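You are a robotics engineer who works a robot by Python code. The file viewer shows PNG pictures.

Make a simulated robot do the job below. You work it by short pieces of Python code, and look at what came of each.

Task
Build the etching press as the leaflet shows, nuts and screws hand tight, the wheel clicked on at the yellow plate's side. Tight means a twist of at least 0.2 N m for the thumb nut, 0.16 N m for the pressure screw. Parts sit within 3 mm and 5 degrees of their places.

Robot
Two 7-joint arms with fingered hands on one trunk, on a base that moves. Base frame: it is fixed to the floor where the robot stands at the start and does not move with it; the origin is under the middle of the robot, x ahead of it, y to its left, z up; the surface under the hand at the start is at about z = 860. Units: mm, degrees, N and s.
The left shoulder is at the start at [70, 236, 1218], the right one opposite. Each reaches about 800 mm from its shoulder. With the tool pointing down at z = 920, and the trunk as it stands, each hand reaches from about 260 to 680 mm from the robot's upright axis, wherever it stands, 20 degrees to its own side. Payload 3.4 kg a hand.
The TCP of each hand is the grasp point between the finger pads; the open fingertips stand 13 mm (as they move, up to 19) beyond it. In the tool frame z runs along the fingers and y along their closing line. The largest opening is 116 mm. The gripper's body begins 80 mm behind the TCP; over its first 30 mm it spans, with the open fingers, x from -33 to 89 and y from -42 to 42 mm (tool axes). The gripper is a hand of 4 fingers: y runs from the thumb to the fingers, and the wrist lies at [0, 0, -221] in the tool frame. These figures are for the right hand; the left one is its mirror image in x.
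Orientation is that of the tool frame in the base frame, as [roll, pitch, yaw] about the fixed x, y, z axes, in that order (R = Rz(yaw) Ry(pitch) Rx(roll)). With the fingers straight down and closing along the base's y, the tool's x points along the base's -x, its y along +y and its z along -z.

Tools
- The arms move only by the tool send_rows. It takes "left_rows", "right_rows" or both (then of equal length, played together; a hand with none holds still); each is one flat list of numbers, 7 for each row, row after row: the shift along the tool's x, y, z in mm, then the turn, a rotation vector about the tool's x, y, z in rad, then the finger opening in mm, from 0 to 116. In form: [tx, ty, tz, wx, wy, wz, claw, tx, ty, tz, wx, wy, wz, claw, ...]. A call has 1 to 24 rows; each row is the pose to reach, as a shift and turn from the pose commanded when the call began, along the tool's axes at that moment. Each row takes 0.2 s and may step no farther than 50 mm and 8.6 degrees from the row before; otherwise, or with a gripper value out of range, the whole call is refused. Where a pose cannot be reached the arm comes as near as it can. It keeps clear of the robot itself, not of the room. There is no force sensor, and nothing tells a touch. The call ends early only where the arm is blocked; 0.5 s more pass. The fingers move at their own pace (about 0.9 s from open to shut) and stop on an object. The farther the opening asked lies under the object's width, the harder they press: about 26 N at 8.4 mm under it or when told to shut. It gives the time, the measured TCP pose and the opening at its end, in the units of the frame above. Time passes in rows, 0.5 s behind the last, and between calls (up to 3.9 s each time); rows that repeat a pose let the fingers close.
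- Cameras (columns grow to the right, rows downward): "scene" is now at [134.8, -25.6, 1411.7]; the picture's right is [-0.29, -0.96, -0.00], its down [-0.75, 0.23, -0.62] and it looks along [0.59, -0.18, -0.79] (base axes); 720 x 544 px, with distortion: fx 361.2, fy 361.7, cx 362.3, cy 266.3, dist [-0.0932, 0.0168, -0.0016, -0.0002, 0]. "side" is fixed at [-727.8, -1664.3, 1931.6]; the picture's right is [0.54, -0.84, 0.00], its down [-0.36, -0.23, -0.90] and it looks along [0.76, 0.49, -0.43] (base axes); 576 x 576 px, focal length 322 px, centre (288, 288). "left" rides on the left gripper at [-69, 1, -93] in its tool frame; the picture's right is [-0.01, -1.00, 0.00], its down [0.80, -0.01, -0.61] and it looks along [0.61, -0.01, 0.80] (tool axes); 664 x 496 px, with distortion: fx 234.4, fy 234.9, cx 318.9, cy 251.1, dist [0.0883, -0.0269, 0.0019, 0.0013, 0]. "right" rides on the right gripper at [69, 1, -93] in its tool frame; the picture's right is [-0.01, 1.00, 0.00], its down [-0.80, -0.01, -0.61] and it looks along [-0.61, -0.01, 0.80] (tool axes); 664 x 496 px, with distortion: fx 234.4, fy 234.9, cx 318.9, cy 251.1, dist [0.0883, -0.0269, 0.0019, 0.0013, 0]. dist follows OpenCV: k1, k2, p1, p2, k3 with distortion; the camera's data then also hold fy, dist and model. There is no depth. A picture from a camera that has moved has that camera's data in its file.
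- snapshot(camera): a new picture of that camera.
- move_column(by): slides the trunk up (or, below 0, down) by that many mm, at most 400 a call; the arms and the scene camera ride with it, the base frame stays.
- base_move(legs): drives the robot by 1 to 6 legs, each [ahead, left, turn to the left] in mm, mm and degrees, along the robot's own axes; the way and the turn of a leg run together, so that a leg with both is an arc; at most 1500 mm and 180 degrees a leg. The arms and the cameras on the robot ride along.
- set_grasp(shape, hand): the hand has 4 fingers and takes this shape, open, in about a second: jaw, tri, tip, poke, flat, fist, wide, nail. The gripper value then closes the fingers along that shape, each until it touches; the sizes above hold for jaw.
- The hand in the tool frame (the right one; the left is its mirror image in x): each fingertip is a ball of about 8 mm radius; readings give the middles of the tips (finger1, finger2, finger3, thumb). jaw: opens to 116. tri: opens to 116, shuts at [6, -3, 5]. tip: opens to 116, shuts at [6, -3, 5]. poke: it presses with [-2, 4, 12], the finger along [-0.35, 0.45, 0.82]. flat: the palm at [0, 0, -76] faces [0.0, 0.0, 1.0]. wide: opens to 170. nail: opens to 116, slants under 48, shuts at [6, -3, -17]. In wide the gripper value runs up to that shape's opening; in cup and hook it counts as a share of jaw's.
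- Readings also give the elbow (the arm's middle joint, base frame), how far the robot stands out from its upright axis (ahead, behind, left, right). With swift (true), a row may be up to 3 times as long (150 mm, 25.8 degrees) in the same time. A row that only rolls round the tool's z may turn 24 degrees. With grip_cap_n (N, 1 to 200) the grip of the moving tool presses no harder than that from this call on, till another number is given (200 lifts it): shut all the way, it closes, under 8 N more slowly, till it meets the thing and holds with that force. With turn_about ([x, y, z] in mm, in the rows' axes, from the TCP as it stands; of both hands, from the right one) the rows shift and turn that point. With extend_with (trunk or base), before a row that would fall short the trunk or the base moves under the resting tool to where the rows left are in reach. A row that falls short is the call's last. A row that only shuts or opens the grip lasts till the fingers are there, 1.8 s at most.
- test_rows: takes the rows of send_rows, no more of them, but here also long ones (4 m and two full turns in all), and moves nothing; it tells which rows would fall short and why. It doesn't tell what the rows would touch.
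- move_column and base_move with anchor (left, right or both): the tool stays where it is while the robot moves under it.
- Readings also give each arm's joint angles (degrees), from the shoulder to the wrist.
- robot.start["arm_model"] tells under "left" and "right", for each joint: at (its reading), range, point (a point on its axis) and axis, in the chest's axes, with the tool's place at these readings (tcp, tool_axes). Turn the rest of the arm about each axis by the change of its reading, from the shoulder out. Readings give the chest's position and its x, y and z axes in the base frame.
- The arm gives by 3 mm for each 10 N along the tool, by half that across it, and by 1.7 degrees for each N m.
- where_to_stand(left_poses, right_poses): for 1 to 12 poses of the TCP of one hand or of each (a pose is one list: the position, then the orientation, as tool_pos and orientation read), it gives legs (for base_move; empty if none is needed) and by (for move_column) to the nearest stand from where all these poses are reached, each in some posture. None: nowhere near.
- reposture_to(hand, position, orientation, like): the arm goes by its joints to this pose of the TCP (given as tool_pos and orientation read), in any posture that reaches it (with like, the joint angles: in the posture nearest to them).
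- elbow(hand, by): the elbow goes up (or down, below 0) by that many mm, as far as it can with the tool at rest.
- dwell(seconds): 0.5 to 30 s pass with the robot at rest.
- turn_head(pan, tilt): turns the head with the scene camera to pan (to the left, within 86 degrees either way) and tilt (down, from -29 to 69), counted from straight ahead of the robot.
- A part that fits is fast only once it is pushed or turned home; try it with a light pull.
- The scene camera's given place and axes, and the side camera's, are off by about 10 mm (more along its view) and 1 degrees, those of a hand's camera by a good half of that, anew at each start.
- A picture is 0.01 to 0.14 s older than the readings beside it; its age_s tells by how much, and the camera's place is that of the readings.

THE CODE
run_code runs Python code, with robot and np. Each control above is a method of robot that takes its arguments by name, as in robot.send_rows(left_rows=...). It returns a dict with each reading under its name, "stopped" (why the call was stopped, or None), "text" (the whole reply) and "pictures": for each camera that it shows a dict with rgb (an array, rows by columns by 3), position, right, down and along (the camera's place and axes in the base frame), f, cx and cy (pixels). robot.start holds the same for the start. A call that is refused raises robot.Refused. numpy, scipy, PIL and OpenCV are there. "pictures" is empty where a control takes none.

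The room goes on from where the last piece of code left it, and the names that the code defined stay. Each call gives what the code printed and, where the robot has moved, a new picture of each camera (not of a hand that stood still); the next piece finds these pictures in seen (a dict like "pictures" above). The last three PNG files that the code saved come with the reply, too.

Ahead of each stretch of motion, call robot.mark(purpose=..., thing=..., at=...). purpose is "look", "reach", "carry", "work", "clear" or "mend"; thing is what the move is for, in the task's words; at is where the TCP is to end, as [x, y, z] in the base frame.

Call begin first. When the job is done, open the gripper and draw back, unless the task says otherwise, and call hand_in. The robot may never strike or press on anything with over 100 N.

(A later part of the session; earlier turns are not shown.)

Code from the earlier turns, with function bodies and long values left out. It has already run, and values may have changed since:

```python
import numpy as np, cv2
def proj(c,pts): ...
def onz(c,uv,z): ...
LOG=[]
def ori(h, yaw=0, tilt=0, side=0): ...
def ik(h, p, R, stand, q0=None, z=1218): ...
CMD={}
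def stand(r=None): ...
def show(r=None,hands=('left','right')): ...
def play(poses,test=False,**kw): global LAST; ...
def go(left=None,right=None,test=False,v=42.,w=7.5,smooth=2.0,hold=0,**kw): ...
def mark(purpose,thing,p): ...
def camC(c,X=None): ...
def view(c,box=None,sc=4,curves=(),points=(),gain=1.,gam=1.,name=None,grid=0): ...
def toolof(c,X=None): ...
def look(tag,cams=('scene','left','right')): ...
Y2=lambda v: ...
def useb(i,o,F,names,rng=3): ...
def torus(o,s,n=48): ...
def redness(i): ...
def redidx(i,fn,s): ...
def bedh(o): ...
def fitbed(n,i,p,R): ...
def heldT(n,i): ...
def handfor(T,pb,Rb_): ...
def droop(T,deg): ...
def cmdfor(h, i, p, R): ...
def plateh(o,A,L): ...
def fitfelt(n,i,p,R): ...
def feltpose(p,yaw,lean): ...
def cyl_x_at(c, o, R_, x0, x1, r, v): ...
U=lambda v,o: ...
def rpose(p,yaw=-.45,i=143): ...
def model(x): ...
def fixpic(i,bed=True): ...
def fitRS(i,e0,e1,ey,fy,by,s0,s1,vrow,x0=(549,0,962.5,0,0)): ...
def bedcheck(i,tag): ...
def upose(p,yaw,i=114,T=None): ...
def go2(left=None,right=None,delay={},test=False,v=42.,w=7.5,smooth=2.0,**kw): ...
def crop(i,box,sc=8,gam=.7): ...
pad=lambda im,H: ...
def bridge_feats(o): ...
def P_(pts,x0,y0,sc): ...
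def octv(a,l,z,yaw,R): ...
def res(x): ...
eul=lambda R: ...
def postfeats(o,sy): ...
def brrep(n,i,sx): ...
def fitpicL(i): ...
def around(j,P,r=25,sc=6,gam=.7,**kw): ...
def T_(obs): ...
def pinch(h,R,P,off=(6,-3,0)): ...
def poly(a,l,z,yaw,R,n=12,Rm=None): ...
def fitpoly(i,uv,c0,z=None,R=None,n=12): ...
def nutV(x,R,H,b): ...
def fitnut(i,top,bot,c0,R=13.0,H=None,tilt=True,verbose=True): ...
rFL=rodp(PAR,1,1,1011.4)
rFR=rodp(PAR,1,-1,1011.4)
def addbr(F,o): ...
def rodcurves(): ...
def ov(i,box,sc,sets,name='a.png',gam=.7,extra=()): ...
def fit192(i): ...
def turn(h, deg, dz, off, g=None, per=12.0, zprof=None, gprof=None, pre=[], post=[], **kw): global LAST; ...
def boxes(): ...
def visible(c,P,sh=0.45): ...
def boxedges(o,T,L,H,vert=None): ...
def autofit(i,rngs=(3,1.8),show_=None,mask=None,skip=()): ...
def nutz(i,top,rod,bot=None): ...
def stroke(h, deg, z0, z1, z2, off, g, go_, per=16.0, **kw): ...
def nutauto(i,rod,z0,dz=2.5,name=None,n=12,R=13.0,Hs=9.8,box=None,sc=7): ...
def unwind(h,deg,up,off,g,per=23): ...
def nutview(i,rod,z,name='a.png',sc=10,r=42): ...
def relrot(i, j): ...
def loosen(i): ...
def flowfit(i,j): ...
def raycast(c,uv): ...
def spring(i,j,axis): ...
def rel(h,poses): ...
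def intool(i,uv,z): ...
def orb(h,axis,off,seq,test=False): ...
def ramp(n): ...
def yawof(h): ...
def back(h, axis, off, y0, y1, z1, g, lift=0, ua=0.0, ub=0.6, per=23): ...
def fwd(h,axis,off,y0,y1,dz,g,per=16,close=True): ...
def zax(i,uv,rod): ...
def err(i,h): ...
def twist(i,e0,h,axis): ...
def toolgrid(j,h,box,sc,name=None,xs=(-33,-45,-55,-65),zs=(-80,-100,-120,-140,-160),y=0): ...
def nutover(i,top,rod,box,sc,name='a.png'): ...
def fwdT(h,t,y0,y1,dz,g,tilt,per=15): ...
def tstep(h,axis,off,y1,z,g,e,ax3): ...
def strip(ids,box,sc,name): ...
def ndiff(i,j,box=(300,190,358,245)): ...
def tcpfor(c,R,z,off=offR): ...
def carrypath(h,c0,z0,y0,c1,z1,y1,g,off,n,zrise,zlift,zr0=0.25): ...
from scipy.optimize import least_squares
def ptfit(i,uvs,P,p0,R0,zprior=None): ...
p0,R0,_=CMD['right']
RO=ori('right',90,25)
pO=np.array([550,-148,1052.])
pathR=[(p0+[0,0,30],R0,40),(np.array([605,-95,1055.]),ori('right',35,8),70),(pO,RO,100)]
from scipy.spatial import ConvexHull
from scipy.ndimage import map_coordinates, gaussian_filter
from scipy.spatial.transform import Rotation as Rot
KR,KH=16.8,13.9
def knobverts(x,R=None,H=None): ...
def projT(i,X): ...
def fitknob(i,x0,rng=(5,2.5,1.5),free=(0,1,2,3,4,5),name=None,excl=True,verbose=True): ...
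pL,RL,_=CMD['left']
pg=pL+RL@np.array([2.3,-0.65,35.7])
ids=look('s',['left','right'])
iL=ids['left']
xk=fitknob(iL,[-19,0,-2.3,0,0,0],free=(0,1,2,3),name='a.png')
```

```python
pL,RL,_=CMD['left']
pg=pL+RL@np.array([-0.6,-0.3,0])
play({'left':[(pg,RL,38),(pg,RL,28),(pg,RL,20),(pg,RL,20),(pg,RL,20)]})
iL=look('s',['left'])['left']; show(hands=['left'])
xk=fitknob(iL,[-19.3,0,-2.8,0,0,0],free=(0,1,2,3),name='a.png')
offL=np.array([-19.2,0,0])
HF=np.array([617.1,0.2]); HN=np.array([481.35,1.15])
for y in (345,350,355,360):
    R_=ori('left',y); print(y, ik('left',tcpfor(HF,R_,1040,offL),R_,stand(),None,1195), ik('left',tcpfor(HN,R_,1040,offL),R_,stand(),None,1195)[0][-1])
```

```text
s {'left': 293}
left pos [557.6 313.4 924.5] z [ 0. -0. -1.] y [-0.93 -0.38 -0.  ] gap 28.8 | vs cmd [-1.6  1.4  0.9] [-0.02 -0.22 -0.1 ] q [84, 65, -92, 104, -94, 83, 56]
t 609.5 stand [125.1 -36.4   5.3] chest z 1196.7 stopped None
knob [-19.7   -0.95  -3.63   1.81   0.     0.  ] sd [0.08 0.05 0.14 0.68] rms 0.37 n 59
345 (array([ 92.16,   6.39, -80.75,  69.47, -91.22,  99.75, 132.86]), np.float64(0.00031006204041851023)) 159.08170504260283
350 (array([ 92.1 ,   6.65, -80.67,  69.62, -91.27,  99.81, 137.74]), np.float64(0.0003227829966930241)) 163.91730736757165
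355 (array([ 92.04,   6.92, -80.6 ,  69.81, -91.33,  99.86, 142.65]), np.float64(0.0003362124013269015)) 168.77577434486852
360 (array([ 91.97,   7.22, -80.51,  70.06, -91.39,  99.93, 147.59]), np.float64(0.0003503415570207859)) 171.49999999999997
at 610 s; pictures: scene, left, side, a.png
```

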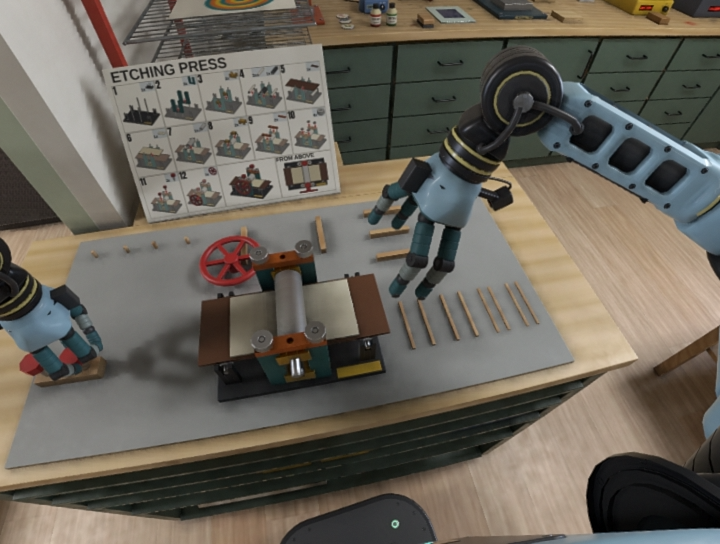

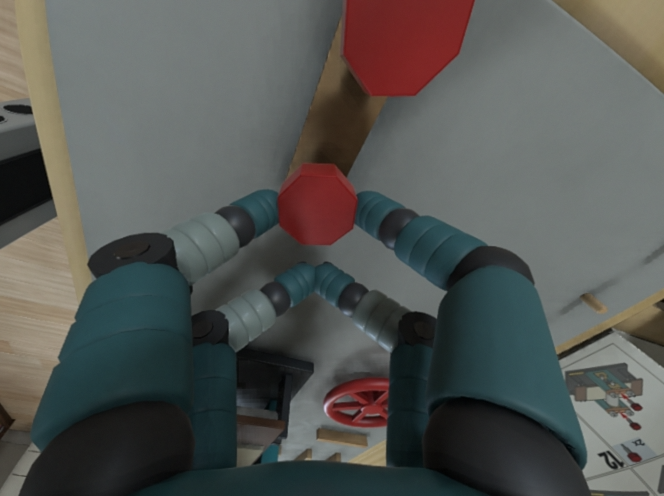

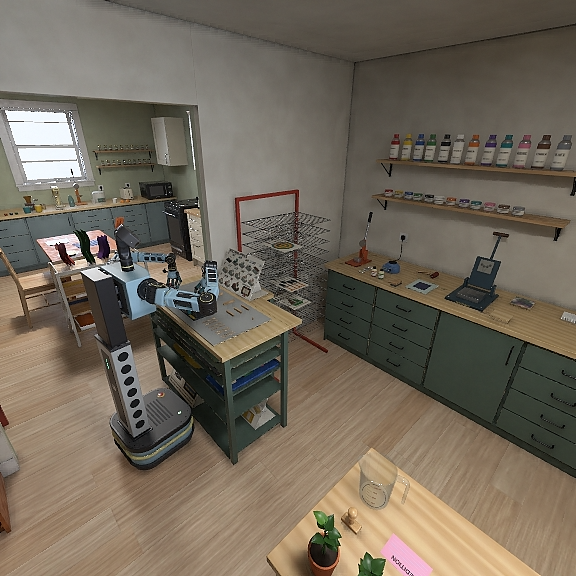

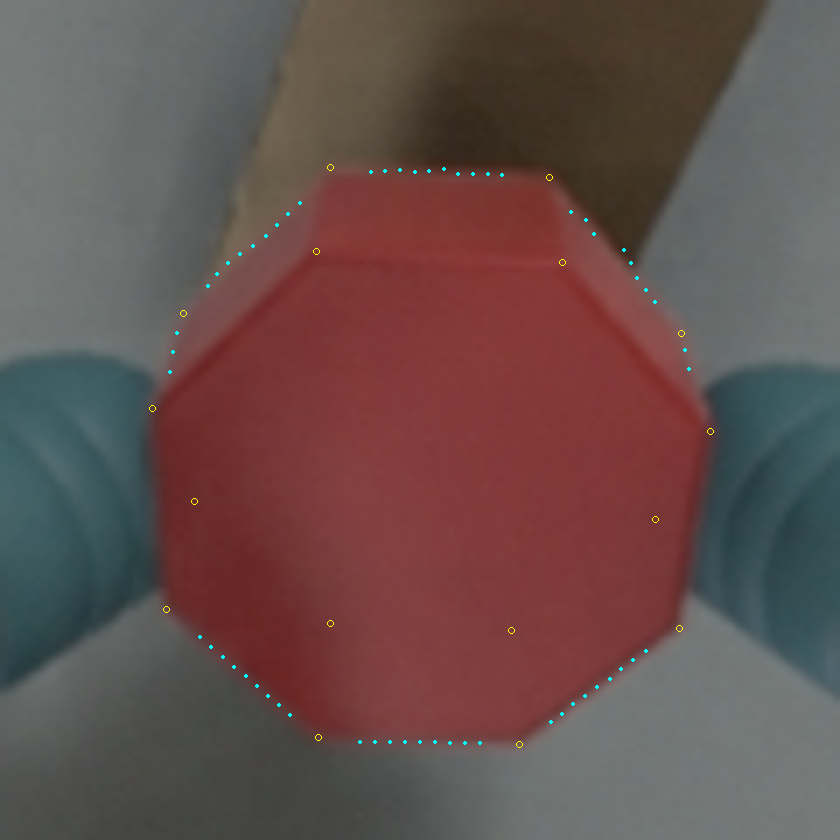

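```python
pL,RL,_=CMD['left']
R1=ori('left',372)
pH=tcpfor(HF+[1.0,-1.0],R1,1062,offL)
mark('carry','pressure screw',tcpfor(HF,R1,1040,offL))
path=[(pL+[0,0,12],RL,20,6),(pL+[0,0,45],RL,20,18),(np.array([590,215,1055.]),ori('left',322),20),(np.array([622,70,1088.]),ori('left',358),20),(pH+[0,0,22],R1,20,25),(pH,R1,20,10)]
go(left=path,test=True,w=8.4)
go(left=path,w=8.4)
show()
ids=look('s',['left','right','scene']); iL=ids['left']; iR=ids['right']; iS=ids['scene']
xk=fitknob(iL,[-19.5,-0.5,-3,1,0,0],free=(0,1,2,3),name='a.png')
view(LOG[iR],(210,210,330,350),7,name='b.png',gam=0.7)
```

```text
every row is in reach
left fingertips at the last pose, as now bent (base frame): [[598.0, -169.0, 1059.0], [637.0, -155.0, 1064.0], [637.0, -145.0, 1065.0], [600.0, -127.0, 1060.0]]
left pos [ 635.6    5.4 1063.6] z [-0. -0. -1.] y [ 0.21 -0.98  0.  ] gap 28.8 | vs cmd [-1.3  2.2  1.6] [-0.02  0.1   0.1 ] q [98, 7, -85, 68, -84, 98, 158]
right pos [ 550.  -149.6 1053.8] z [-0.    0.43 -0.91] y [-1.  0.  0.] gap 100.6 | vs cmd [ 0.  -1.6  1.8] [ 0.2   0.09 -0.16] q [72, 64, -59, 121, -77, 84, 62]
t 614.5 stand [125.1 -36.4   5.3] chest z 1196.0 stopped None
s {'left': 294, 'right': 295, 'scene': 296}
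knob [-19.23  -1.12  -2.69   1.97   0.     0.  ] sd [0.14 0.06 0.23 0.96] rms 0.45 n 44
b.png pic 295 x0,y0,sc 210 210 7
at 615 s; pictures: scene, left, side, a.png, b.png
```

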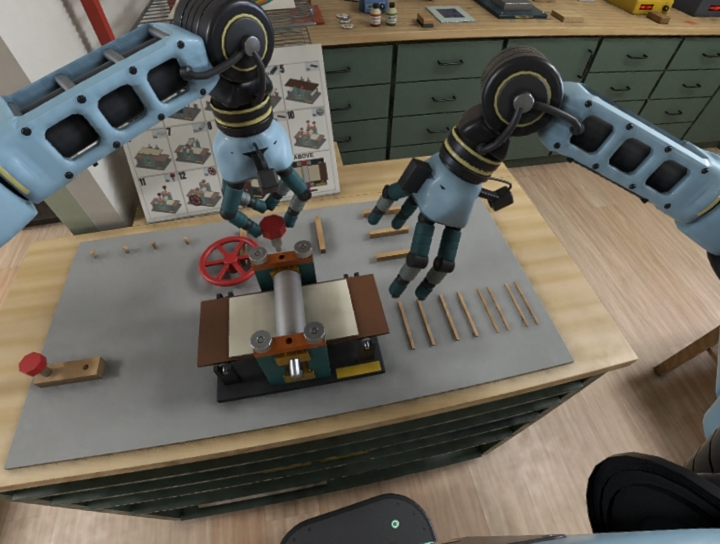

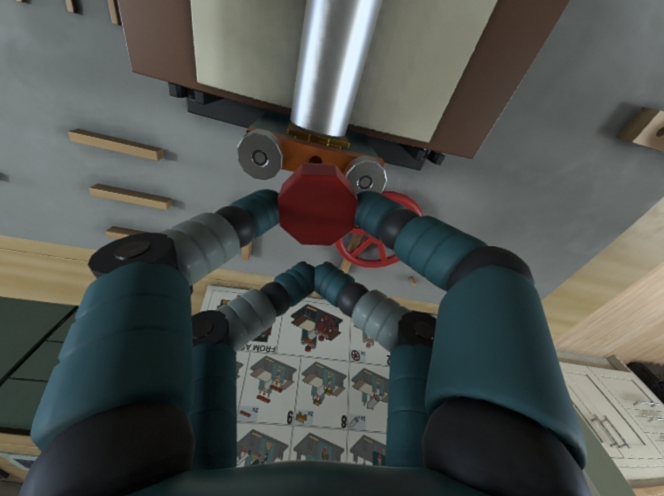

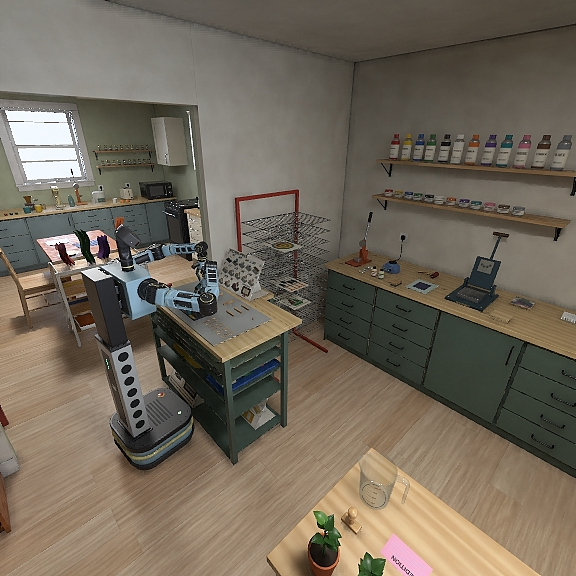

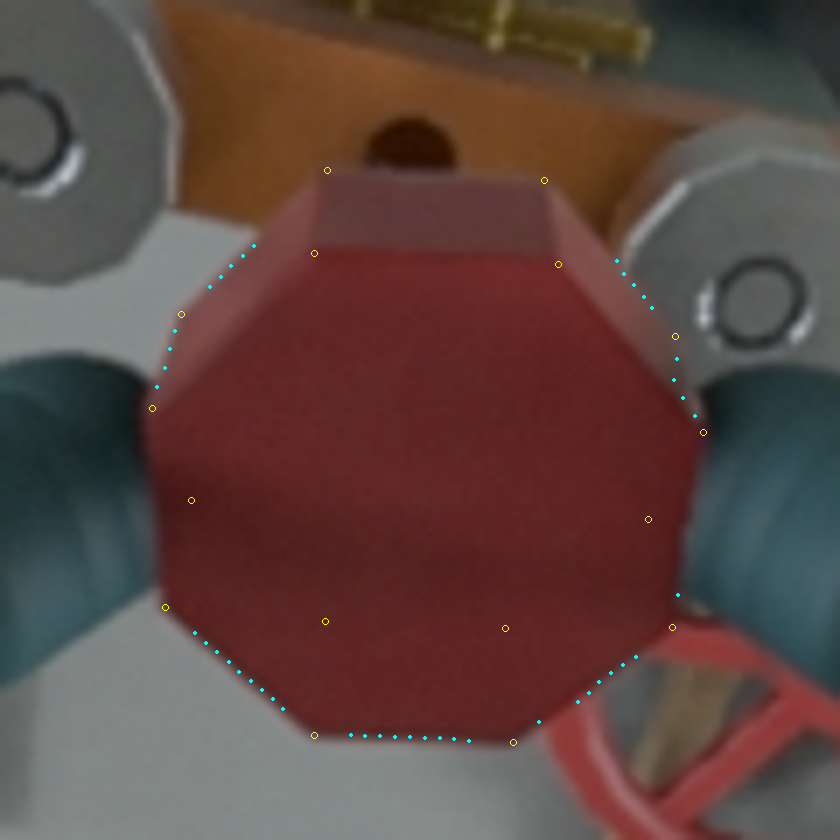

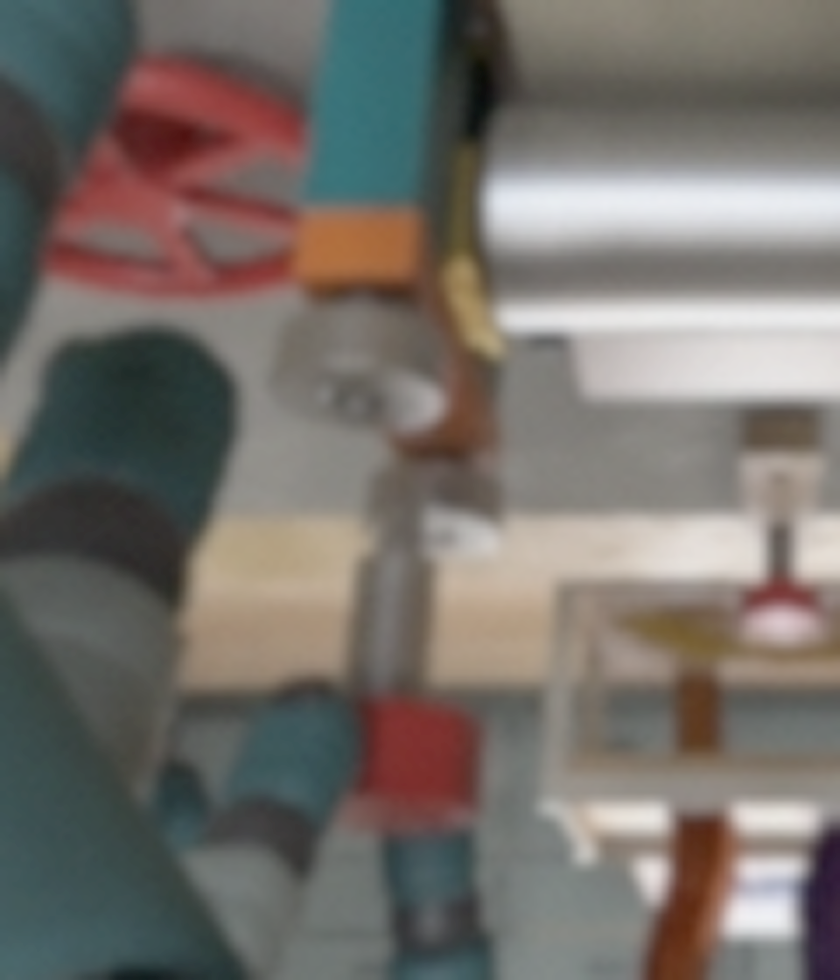

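```python
loosen(iL); pt,Rt=autofit(iL,show_=((150,0,520,230),3,'a.png'))
loosen(iR); ptR,RtR=autofit(iR,show_=((220,80,430,300),4,'b.png'))
view(LOG[iS],(240,200,330,285),10,name='c.png',gam=0.75)
```

```text
rms px 0.487 n 6
a.png pic 294 x0,y0,sc 150 0 3
294 left true [ 635.19    5.08 1064.14] -cmd [-1.69  1.89  2.14] [-0.07  0.09  0.08]
rms px 0.226 n 6
b.png pic 295 x0,y0,sc 220 80 4
295 right true [ 549.3  -149.57 1052.9 ] -cmd [-0.7  -1.57  0.9 ] [ 0.11  0.12 -0.25]
c.png pic 296 x0,y0,sc 240 200 10
at 615 s; pictures: a.png, b.png, c.png
```

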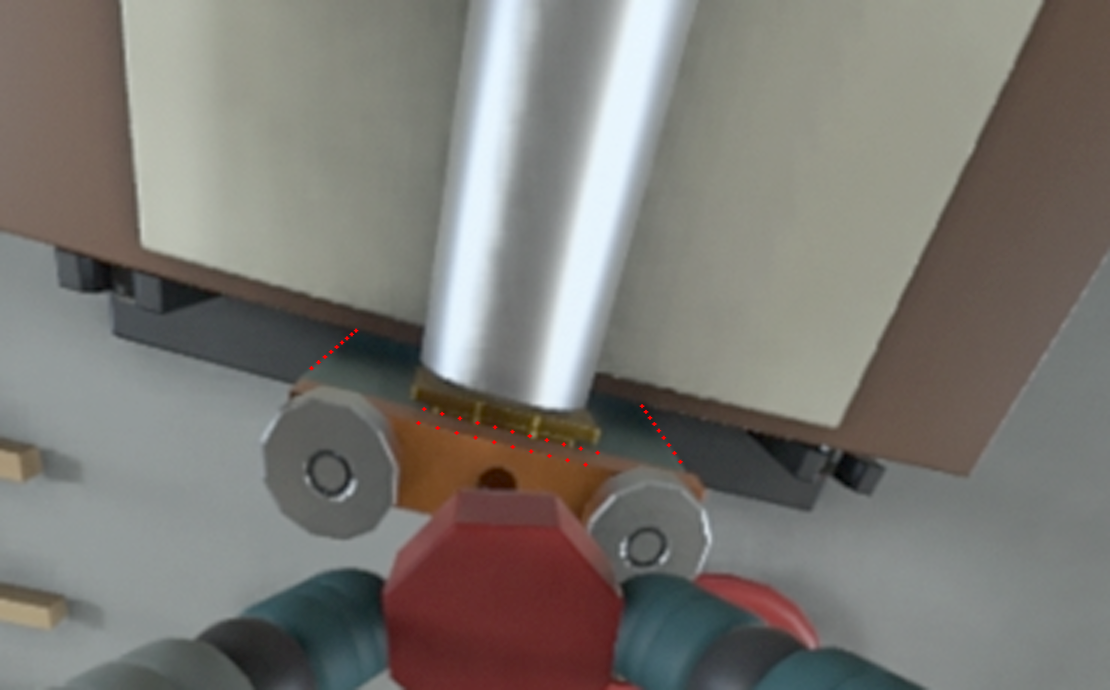

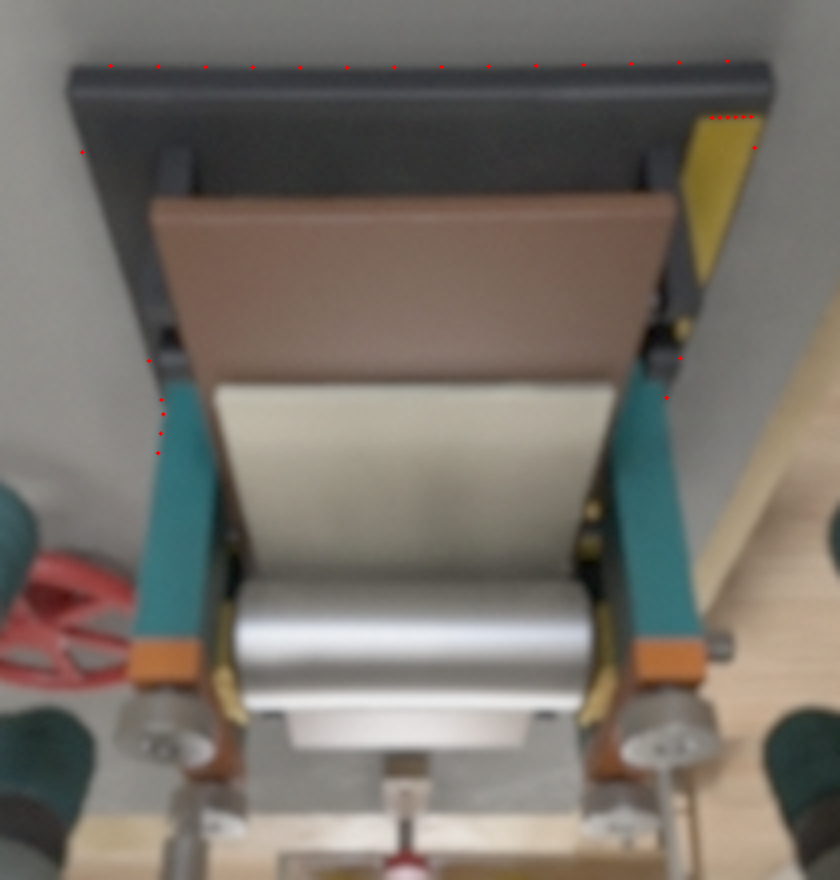

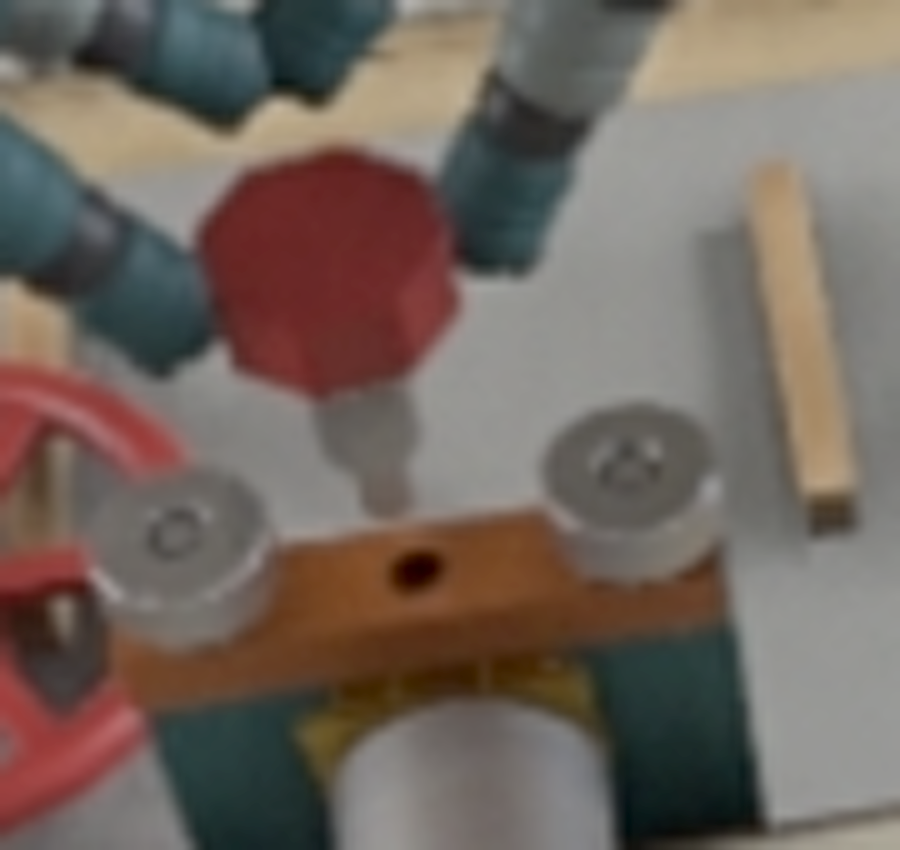

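```python
def crop(i,box,sc,pts=(),name='a.png',gam=0.7,lines=(),stretch=False):
    import PIL.Image as I, PIL.ImageDraw as D
    a=LOG[i]['rgb'][box[1]:box[3],box[0]:box[2]].astype(float)
    if stretch: lo,hi=np.percentile(a,[1,99]); a=np.clip((a-lo)/(hi-lo),0,1)*255
    a=(255*(a/255.)**gam).astype(np.uint8); J=I.fromarray(a).resize((a.shape[1]*sc,a.shape[0]*sc),I.BICUBIC); d=D.Draw(J)
    for q in pts:
        X=(np.array(q[:2])-box[:2]+0.5)*sc; d.ellipse([X[0]-2,X[1]-2,X[0]+2,X[1]+2],fill=(0,255,0))
    J.save(name)
def un(box,sc,x,y): return np.array([box[0]+x/sc-0.5,box[1]+y/sc-0.5])
K=pt+Rt@np.array([-19.3,-1.1,-2.7]); print('knob top',K)
def screwpts(K,d=np.array([0,0,-1.]),cam=None):
    v=K-cam; s=np.cross(v,d); s/=np.linalg.norm(s); P=[]
    for t in (16,22,28,34,40): P+=[K+d*t+s*6,K+d*t-s*6]
    for t in (44,50,57): P+=[K+d*t+s*3.8,K+d*t-s*3.8]
    P+=[K+d*57,K]
    return np.array(P)
cR=camC(LOG[iR]); cS=camC(LOG[iS])
print(type(cR), list(cR.keys()) if isinstance(cR,dict) else '')
```

```text
knob top [ 616.09    2.13 1066.87]
<class 'dict'> ['position', 'right', 'down', 'along', 'f', 'cx', 'cy', 'fy', 'dist', 'model', 'age_s', 'rgb', 'name', 'tag', 'id', 'rd', 'raw', 'fused', 'cmd']
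at 615 s; pictures: none, as the robot has not moved
```

```python
boxR=(245,255,295,335); boxS=(255,210,305,270)
P=screwpts(K,cam=cR['position'])
ref=np.array([[*rFR[:2],1011.4],[*rFL[:2],1011.4],[*HF,997.35]])
crop(iR,boxR,12,list(proj(cR,P))+list(proj(cR,ref)),'a.png',stretch=True,gam=0.9)
P=screwpts(K,cam=cS['position'])
crop(iS,boxS,16,list(proj(cS,P))+list(proj(cS,ref)),'b.png',stretch=True,gam=0.9)
print(cR['position'],cS['position'])
```

```text
[ 552.59 -263.32 1113.21] [ 269.76  -42.74 1400.41]
at 615 s; pictures: a.png, b.png
```

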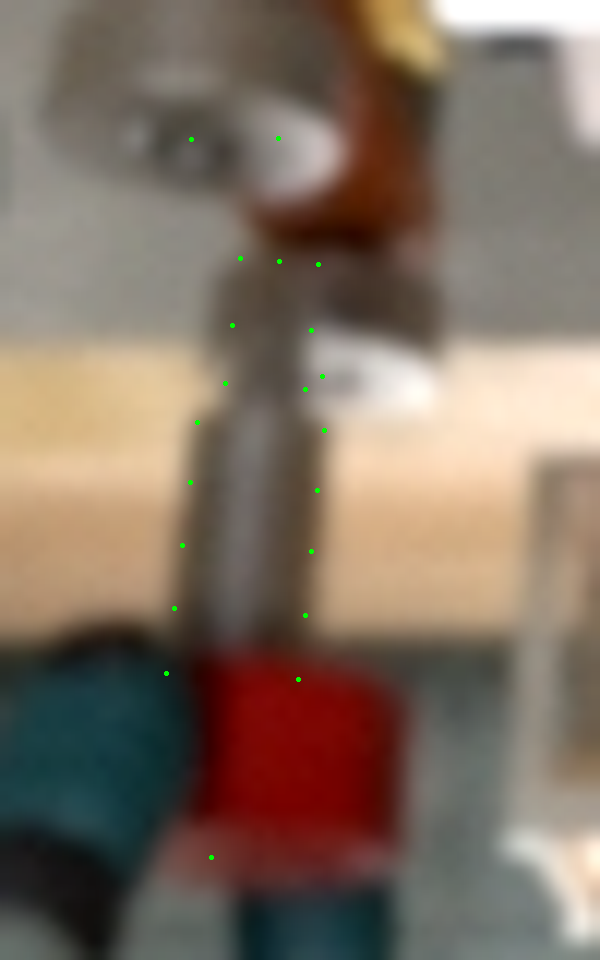

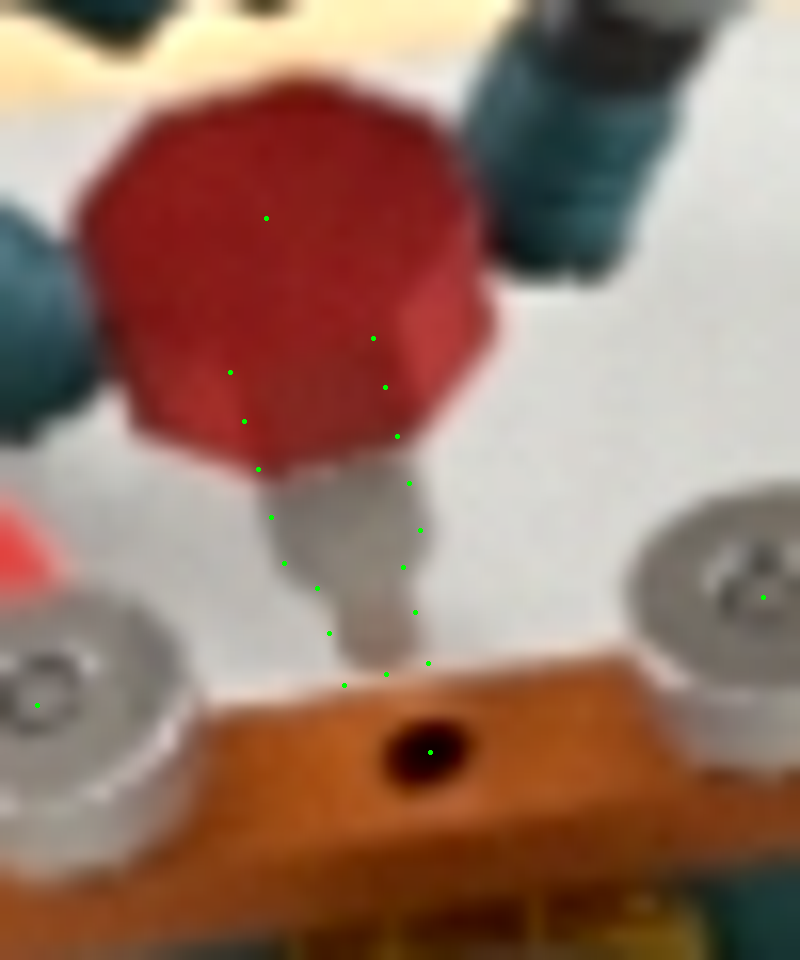

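```python
def darkcen(i,uv,r=10,thr=0.5):
    im=LOG[i]['rgb'].astype(float)[...,0]; u0,v0=int(round(uv[0])),int(round(uv[1]))
    a=im[v0-r-3:v0+r+4,u0-r-3:u0+r+4]; yy,xx=np.mgrid[-r-3:r+4,-r-3:r+4]; rr=np.hypot(xx,yy)
    hi=np.median(a[(rr>r)&(rr<r+3)]); lo=np.median(a[rr<3]); w=np.clip((hi*0.75+lo*0.25-a)/((hi-lo)*0.5),0,1)*(rr<=r+1)
    return np.array([u0+(w*xx).sum()/w.sum(),v0+(w*yy).sum()/w.sum()]),np.sqrt(w.sum()/np.pi)
def ringcen(i,X,r=4.25):
    # dark ring round a flush rod tip
    c=camC(LOG[i]); im=gaussian_filter(LOG[i]['rgb'].astype(float).mean(2),0.5); t=np.linspace(0,2*np.pi,48,endpoint=False); best=None
    def sc(d):
        P=np.stack([X[0]+d[0]+r*np.cos(t),X[1]+d[1]+r*np.sin(t),X[2]+0*t],1); uv=proj(c,P); return np.mean(np.log(map_coordinates(im,[uv[:,1],uv[:,0]],order=1)+5))
    g=np.arange(-3,3.01,0.25); S=np.array([[sc((a,b)) for b in g] for a in g]); k=np.unravel_index(S.argmin(),S.shape)
    from scipy.optimize import minimize
    s=minimize(sc,[g[k[0]],g[k[1]]],method='Nelder-Mead',options=dict(xatol=0.01,fatol=1e-5)); return np.array(X[:2])+s.x
for i in (281,279,277,260,261,259):
    c=camC(LOG[i]); uv=proj(c,np.array([[*HF,997.35]]))[0]; uv,r=darkcen(i,uv,11)
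    h=onz(c,uv,997.35)[0]; out=[i,np.round(h[:2],2),round(r,1)]
    out.append(np.round(ringcen(i,[*rFL[:2],1011.4]),2))
    if i in (281,): out.append(np.round(ringcen(i,[*rFR[:2],1011.4]),2))
    print(*out)
print('left pic', ringcen(iL,[*rFL[:2],1011.4]), ringcen(iL,[*rFR[:2],1011.4]), rFL, rFR)
cL=camC(LOG[iL]); t=np.linspace(0,2*np.pi,24,endpoint=False)
crop(iL,(296,145,336,175),20,list(proj(cL,np.stack([HF[0]+4.3*np.cos(t),HF[1]+4.3*np.sin(t),997.35+0*t],1))),'a.png',stretch=True,gam=0.8)
```

```text
281 [617.4    0.45] 10.3 [617.92  31.1 ] [617.77 -32.11]
279 [617.63   0.49] 9.5 [618.07  32.03]
277 [617.69   0.68] 9.5 [617.94  32.55]
260 [617.39  -0.48] 9.5 [618.19  32.83]
261 [615.69   0.77] 9.2 [616.03  34.52]
259 [617.29  -0.51] 9.5 [618.31  32.9 ]
left pic [627.64  35.8 ] [617.12 -32.71] [ 617.27   32.55 1011.4 ] [ 617.05  -31.77 1011.4 ]
at 615 s; pictures: a.png
```

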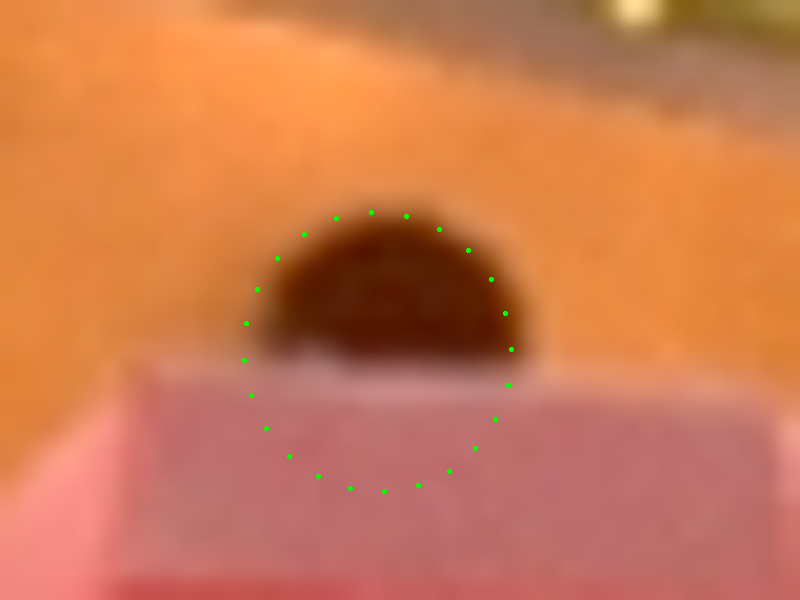

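```python
pL,RL,_=CMD['left']
p1=pL+[0.3,-1.9,0]
play({'left':[(p1+[0,0,-3],RL,20),(p1+[0,0,-7],RL,20),(p1+[0,0,-10],RL,20)]})
show(hands=['left'])
ids=look('s',['left','right','scene']); iL=ids['left']; iR=ids['right']; iS=ids['scene']
loosen(iL); pt,Rt=autofit(iL); loosen(iR); autofit(iR)
K=pt+Rt@np.array([-19.3,-1.1,-2.7]); print('knob top',K)
cR=camC(LOG[iR]); cS=camC(LOG[iS]); cL=camC(LOG[iL])
crop(iR,boxR,12,list(proj(cR,screwpts(K,cam=cR['position'])))+list(proj(cR,ref)),'a.png',stretch=True,gam=0.9)
crop(iS,boxS,16,list(proj(cS,screwpts(K,cam=cS['position'])))+list(proj(cS,ref)),'b.png',stretch=True,gam=0.9)
crop(iL,(296,145,336,175),20,list(proj(cL,np.stack([HF[0]+4.3*np.cos(t),HF[1]+4.3*np.sin(t),997.35+0*t],1))),'c.png',stretch=True,gam=0.8)
```

```text
left pos [ 636.5    2.6 1053.7] z [-0. -0. -1.] y [ 0.21 -0.98  0.  ] gap 28.8 | vs cmd [-0.7  1.3  1.7] [-0.02  0.1  -0.  ] q [98, 7, -86, 68, -85, 97, 158]
t 615.6 stand [125.1 -36.4   5.3] chest z 1196.0 stopped None
s {'left': 297, 'right': 298, 'scene': 299}
rms px 0.337 n 6
297 left true [ 636.23    2.99 1054.16] -cmd [-0.95  1.69  2.16] [-0.04  0.22 -0.  ]
rms px 0.216 n 6
298 right true [ 549.37 -149.68 1052.73] -cmd [-0.63 -1.68  0.73] [ 0.15  0.11 -0.24]
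knob top [ 617.13    0.05 1056.94]
at 616 s; pictures: scene, left, side, a.png, b.png, c.png
```

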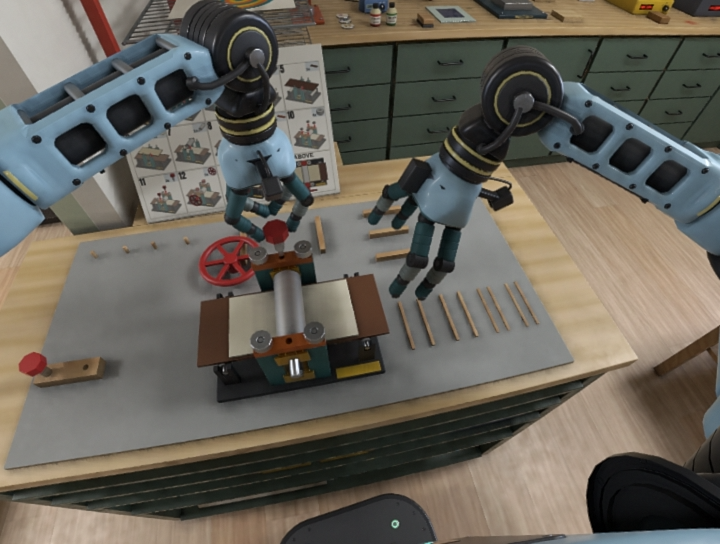

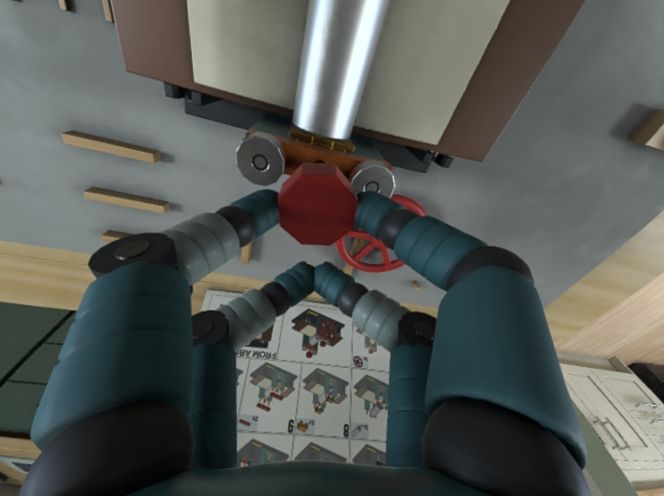

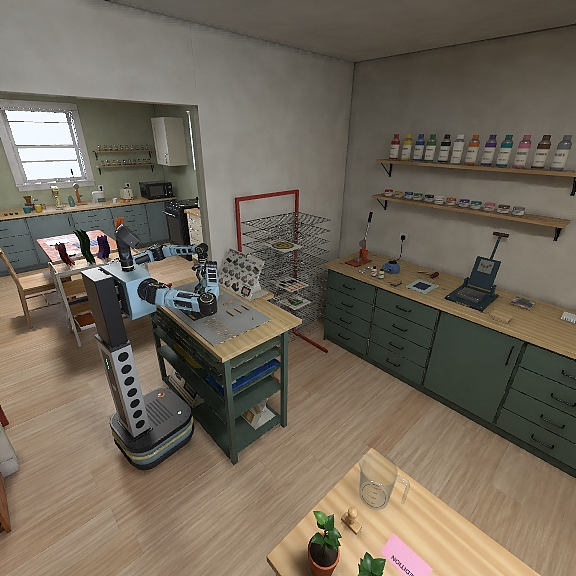

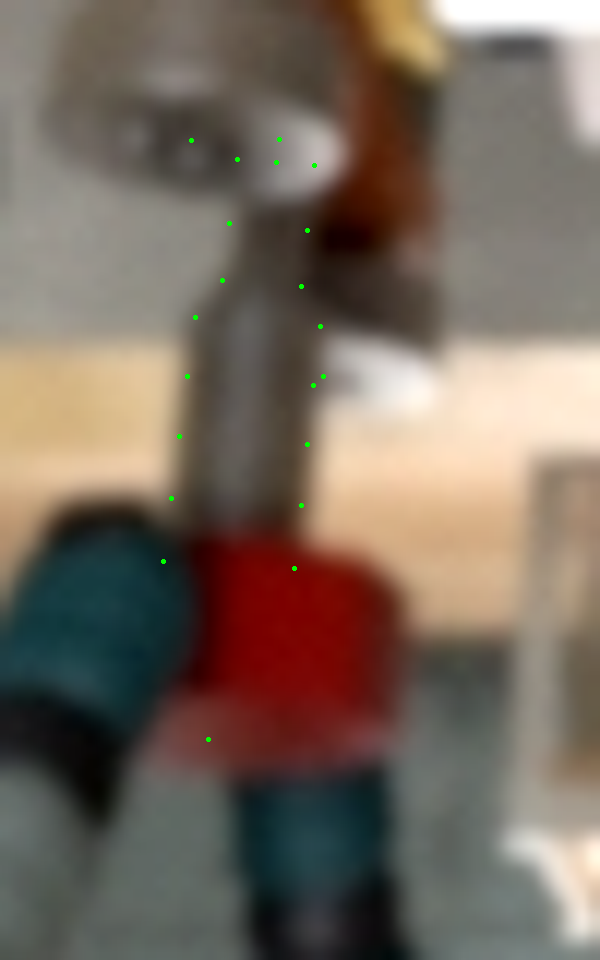

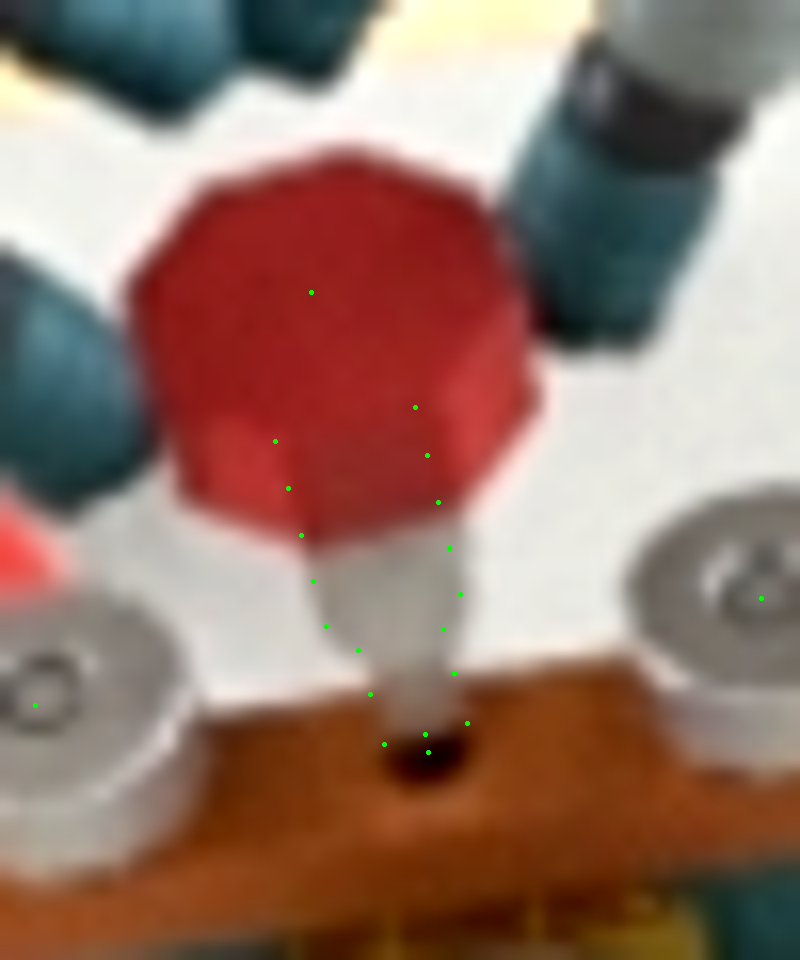

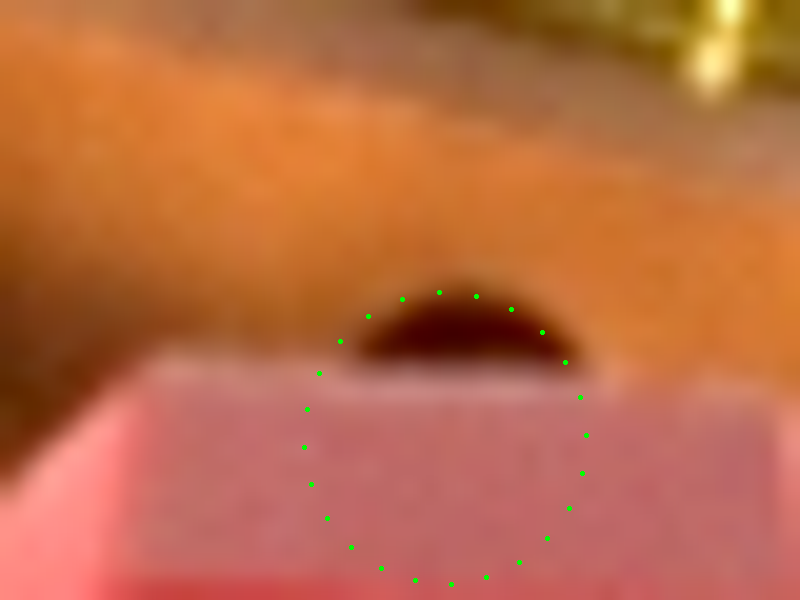

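```python
def scheck(tag='',pics=True,dk=(-19.3,-1.1,-2.7)):
    global iL,iR,iS,pt,Rt,K
    ids=look('s',['left','right','scene']); iL=ids['left']; iR=ids['right']; iS=ids['scene']
    loosen(iL); pt,Rt=autofit(iL); loosen(iR); autofit(iR)
    K=pt+Rt@np.array(dk); print('knob top',K)
    cR=camC(LOG[iR]); cS=camC(LOG[iS])
    if pics:
        crop(iR,boxR,10,list(proj(cR,screwpts(K,cam=cR['position'])))+list(proj(cR,ref)),'a.png',stretch=True,gam=0.9)
        crop(iS,boxS,13,list(proj(cS,screwpts(K,cam=cS['position'])))+list(proj(cS,ref)),'b.png',stretch=True,gam=0.9)
pL,RL,_=CMD['left']
p1=pL+[0,0.3,0]
play({'left':[(p1+[0,0,-d],RL,20) for d in (2.5,5,7,9,11)]})
show(hands=['left']); scheck()
xk=fitknob(iL,[-19.5,-0.5,-3,1,0,0],free=(0,1,2,3),name='c.png')
```

```text
left pos [ 635.4    2.2 1043. ] z [-0. -0. -1.] y [ 0.21 -0.98  0.  ] gap 28.8 | vs cmd [-1.7  0.6  2. ] [-0.02  0.1   0.1 ] q [96, 7, -87, 69, -86, 96, 158]
t 617.0 stand [125.1 -36.4   5.3] chest z 1196.0 stopped None
s {'left': 300, 'right': 301, 'scene': 302}
rms px 0.23 n 6
300 left true [ 635.51    3.03 1042.63] -cmd [-1.67  1.43  1.63] [-0.01  0.12 -0.03]
rms px 0.198 n 6
301 right true [ 549.3  -149.77 1052.76] -cmd [-0.7  -1.77  0.76] [ 0.16  0.1  -0.26]
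knob top [ 616.41    0.1  1045.37]
knob [-16.53  -0.48   1.11   2.94   0.     0.  ] sd [0.64 0.29 1.03 3.37] rms 1.18 n 51
at 617 s; pictures: scene, left, side, a.png, b.png, c.png
```

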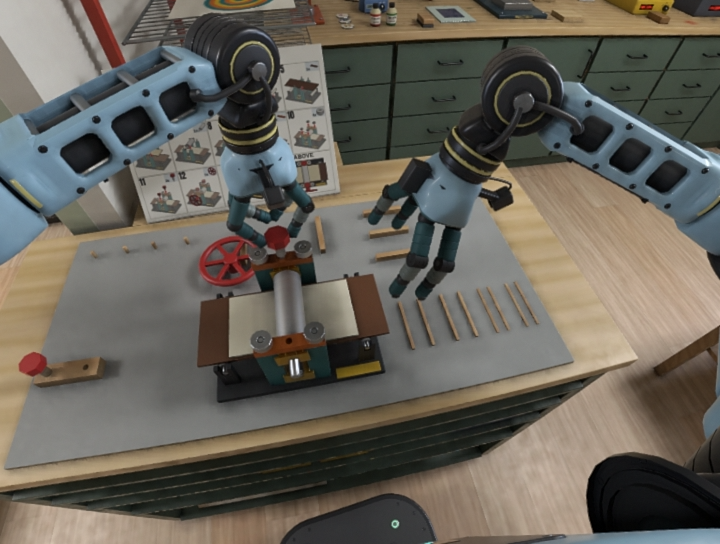

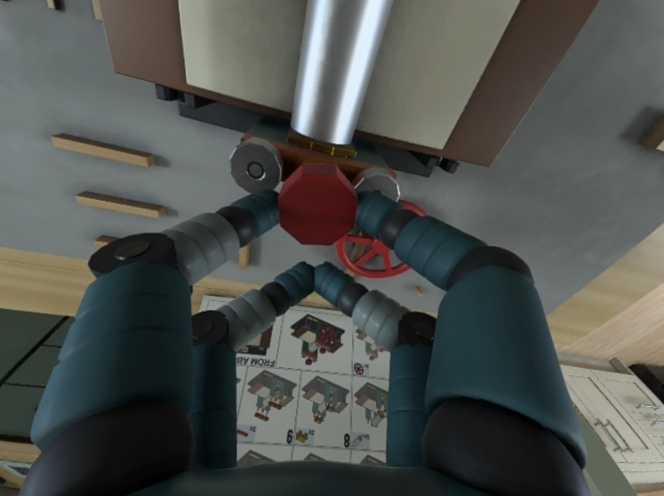

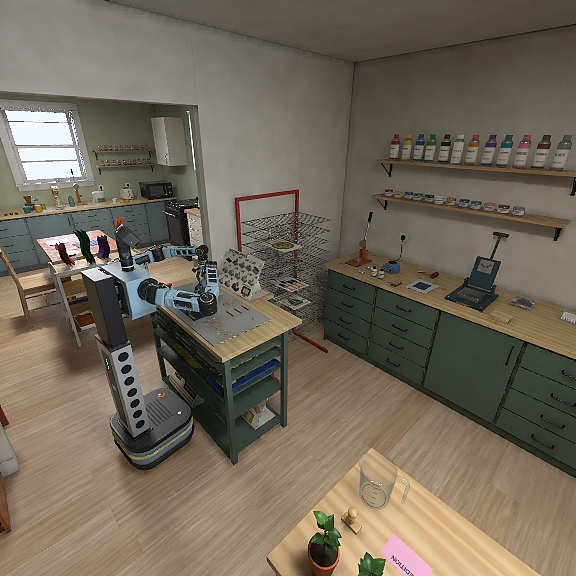

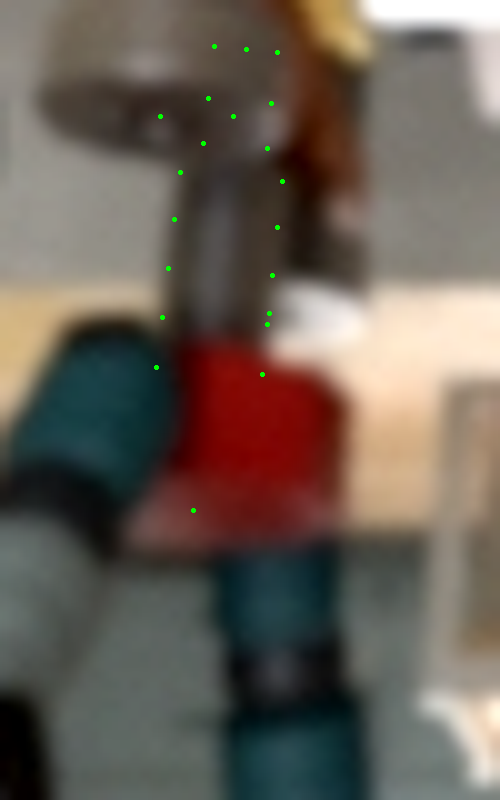

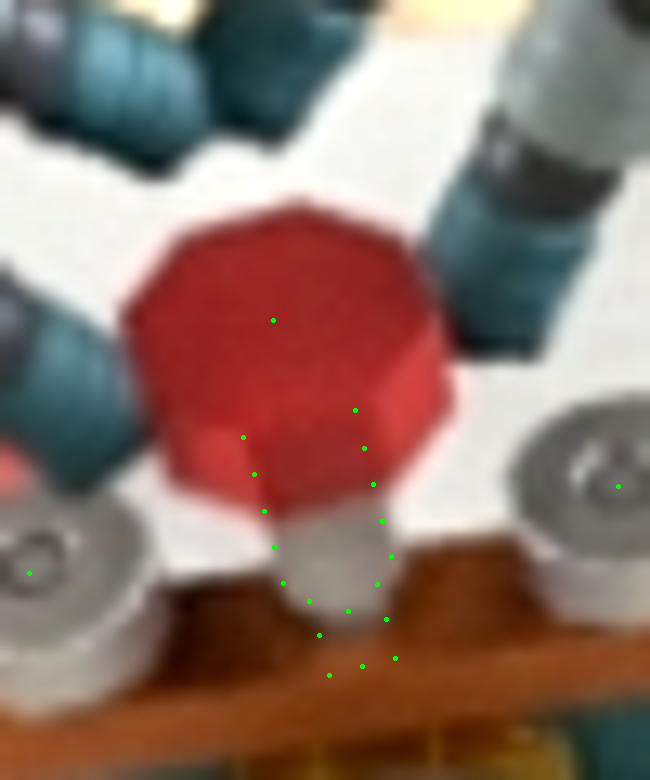

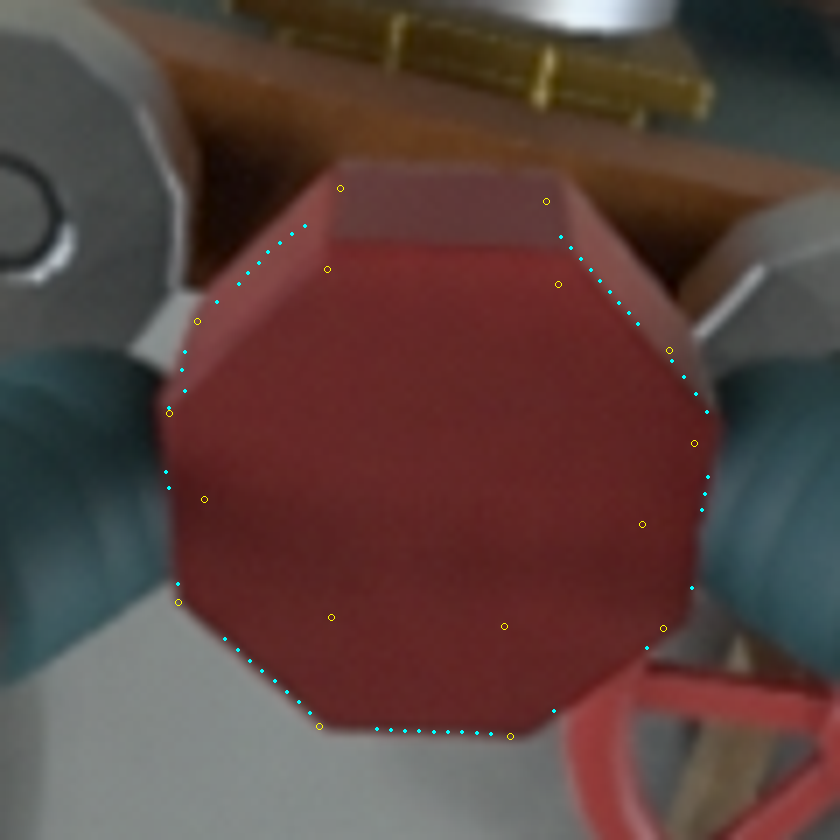

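```python
pL,RL,_=CMD['left']
p1=pL+[0.5,0.1,0]
play({'left':[(p1+[0,0,-d],RL,20) for d in (2,3.8,5.2)]})
show(hands=['left']); scheck()
strip([300,iL],(265,150,370,255),6,'c.png')
```

```text
left pos [ 636.9    3.1 1037.9] z [-0. -0. -1.] y [ 0.21 -0.98  0.  ] gap 28.9 | vs cmd [-0.8  1.4  2.1] [-0.02  0.1   0.1 ] q [96, 7, -87, 69, -86, 96, 158]
t 618.0 stand [125.  -36.4   5.3] chest z 1196.0 stopped None
s {'left': 303, 'right': 304, 'scene': 305}
rms px 0.225 n 6
303 left true [ 636.28    3.67 1037.75] -cmd [-1.4   1.97  1.95] [-0.01  0.09 -0.01]
rms px 0.23 n 6
304 right true [ 549.13 -149.41 1052.87] -cmd [-0.87 -1.41  0.87] [ 0.1   0.12 -0.25]
knob top [ 617.18    0.73 1040.48]
at 618 s; pictures: scene, left, side, a.png, b.png, c.png
```

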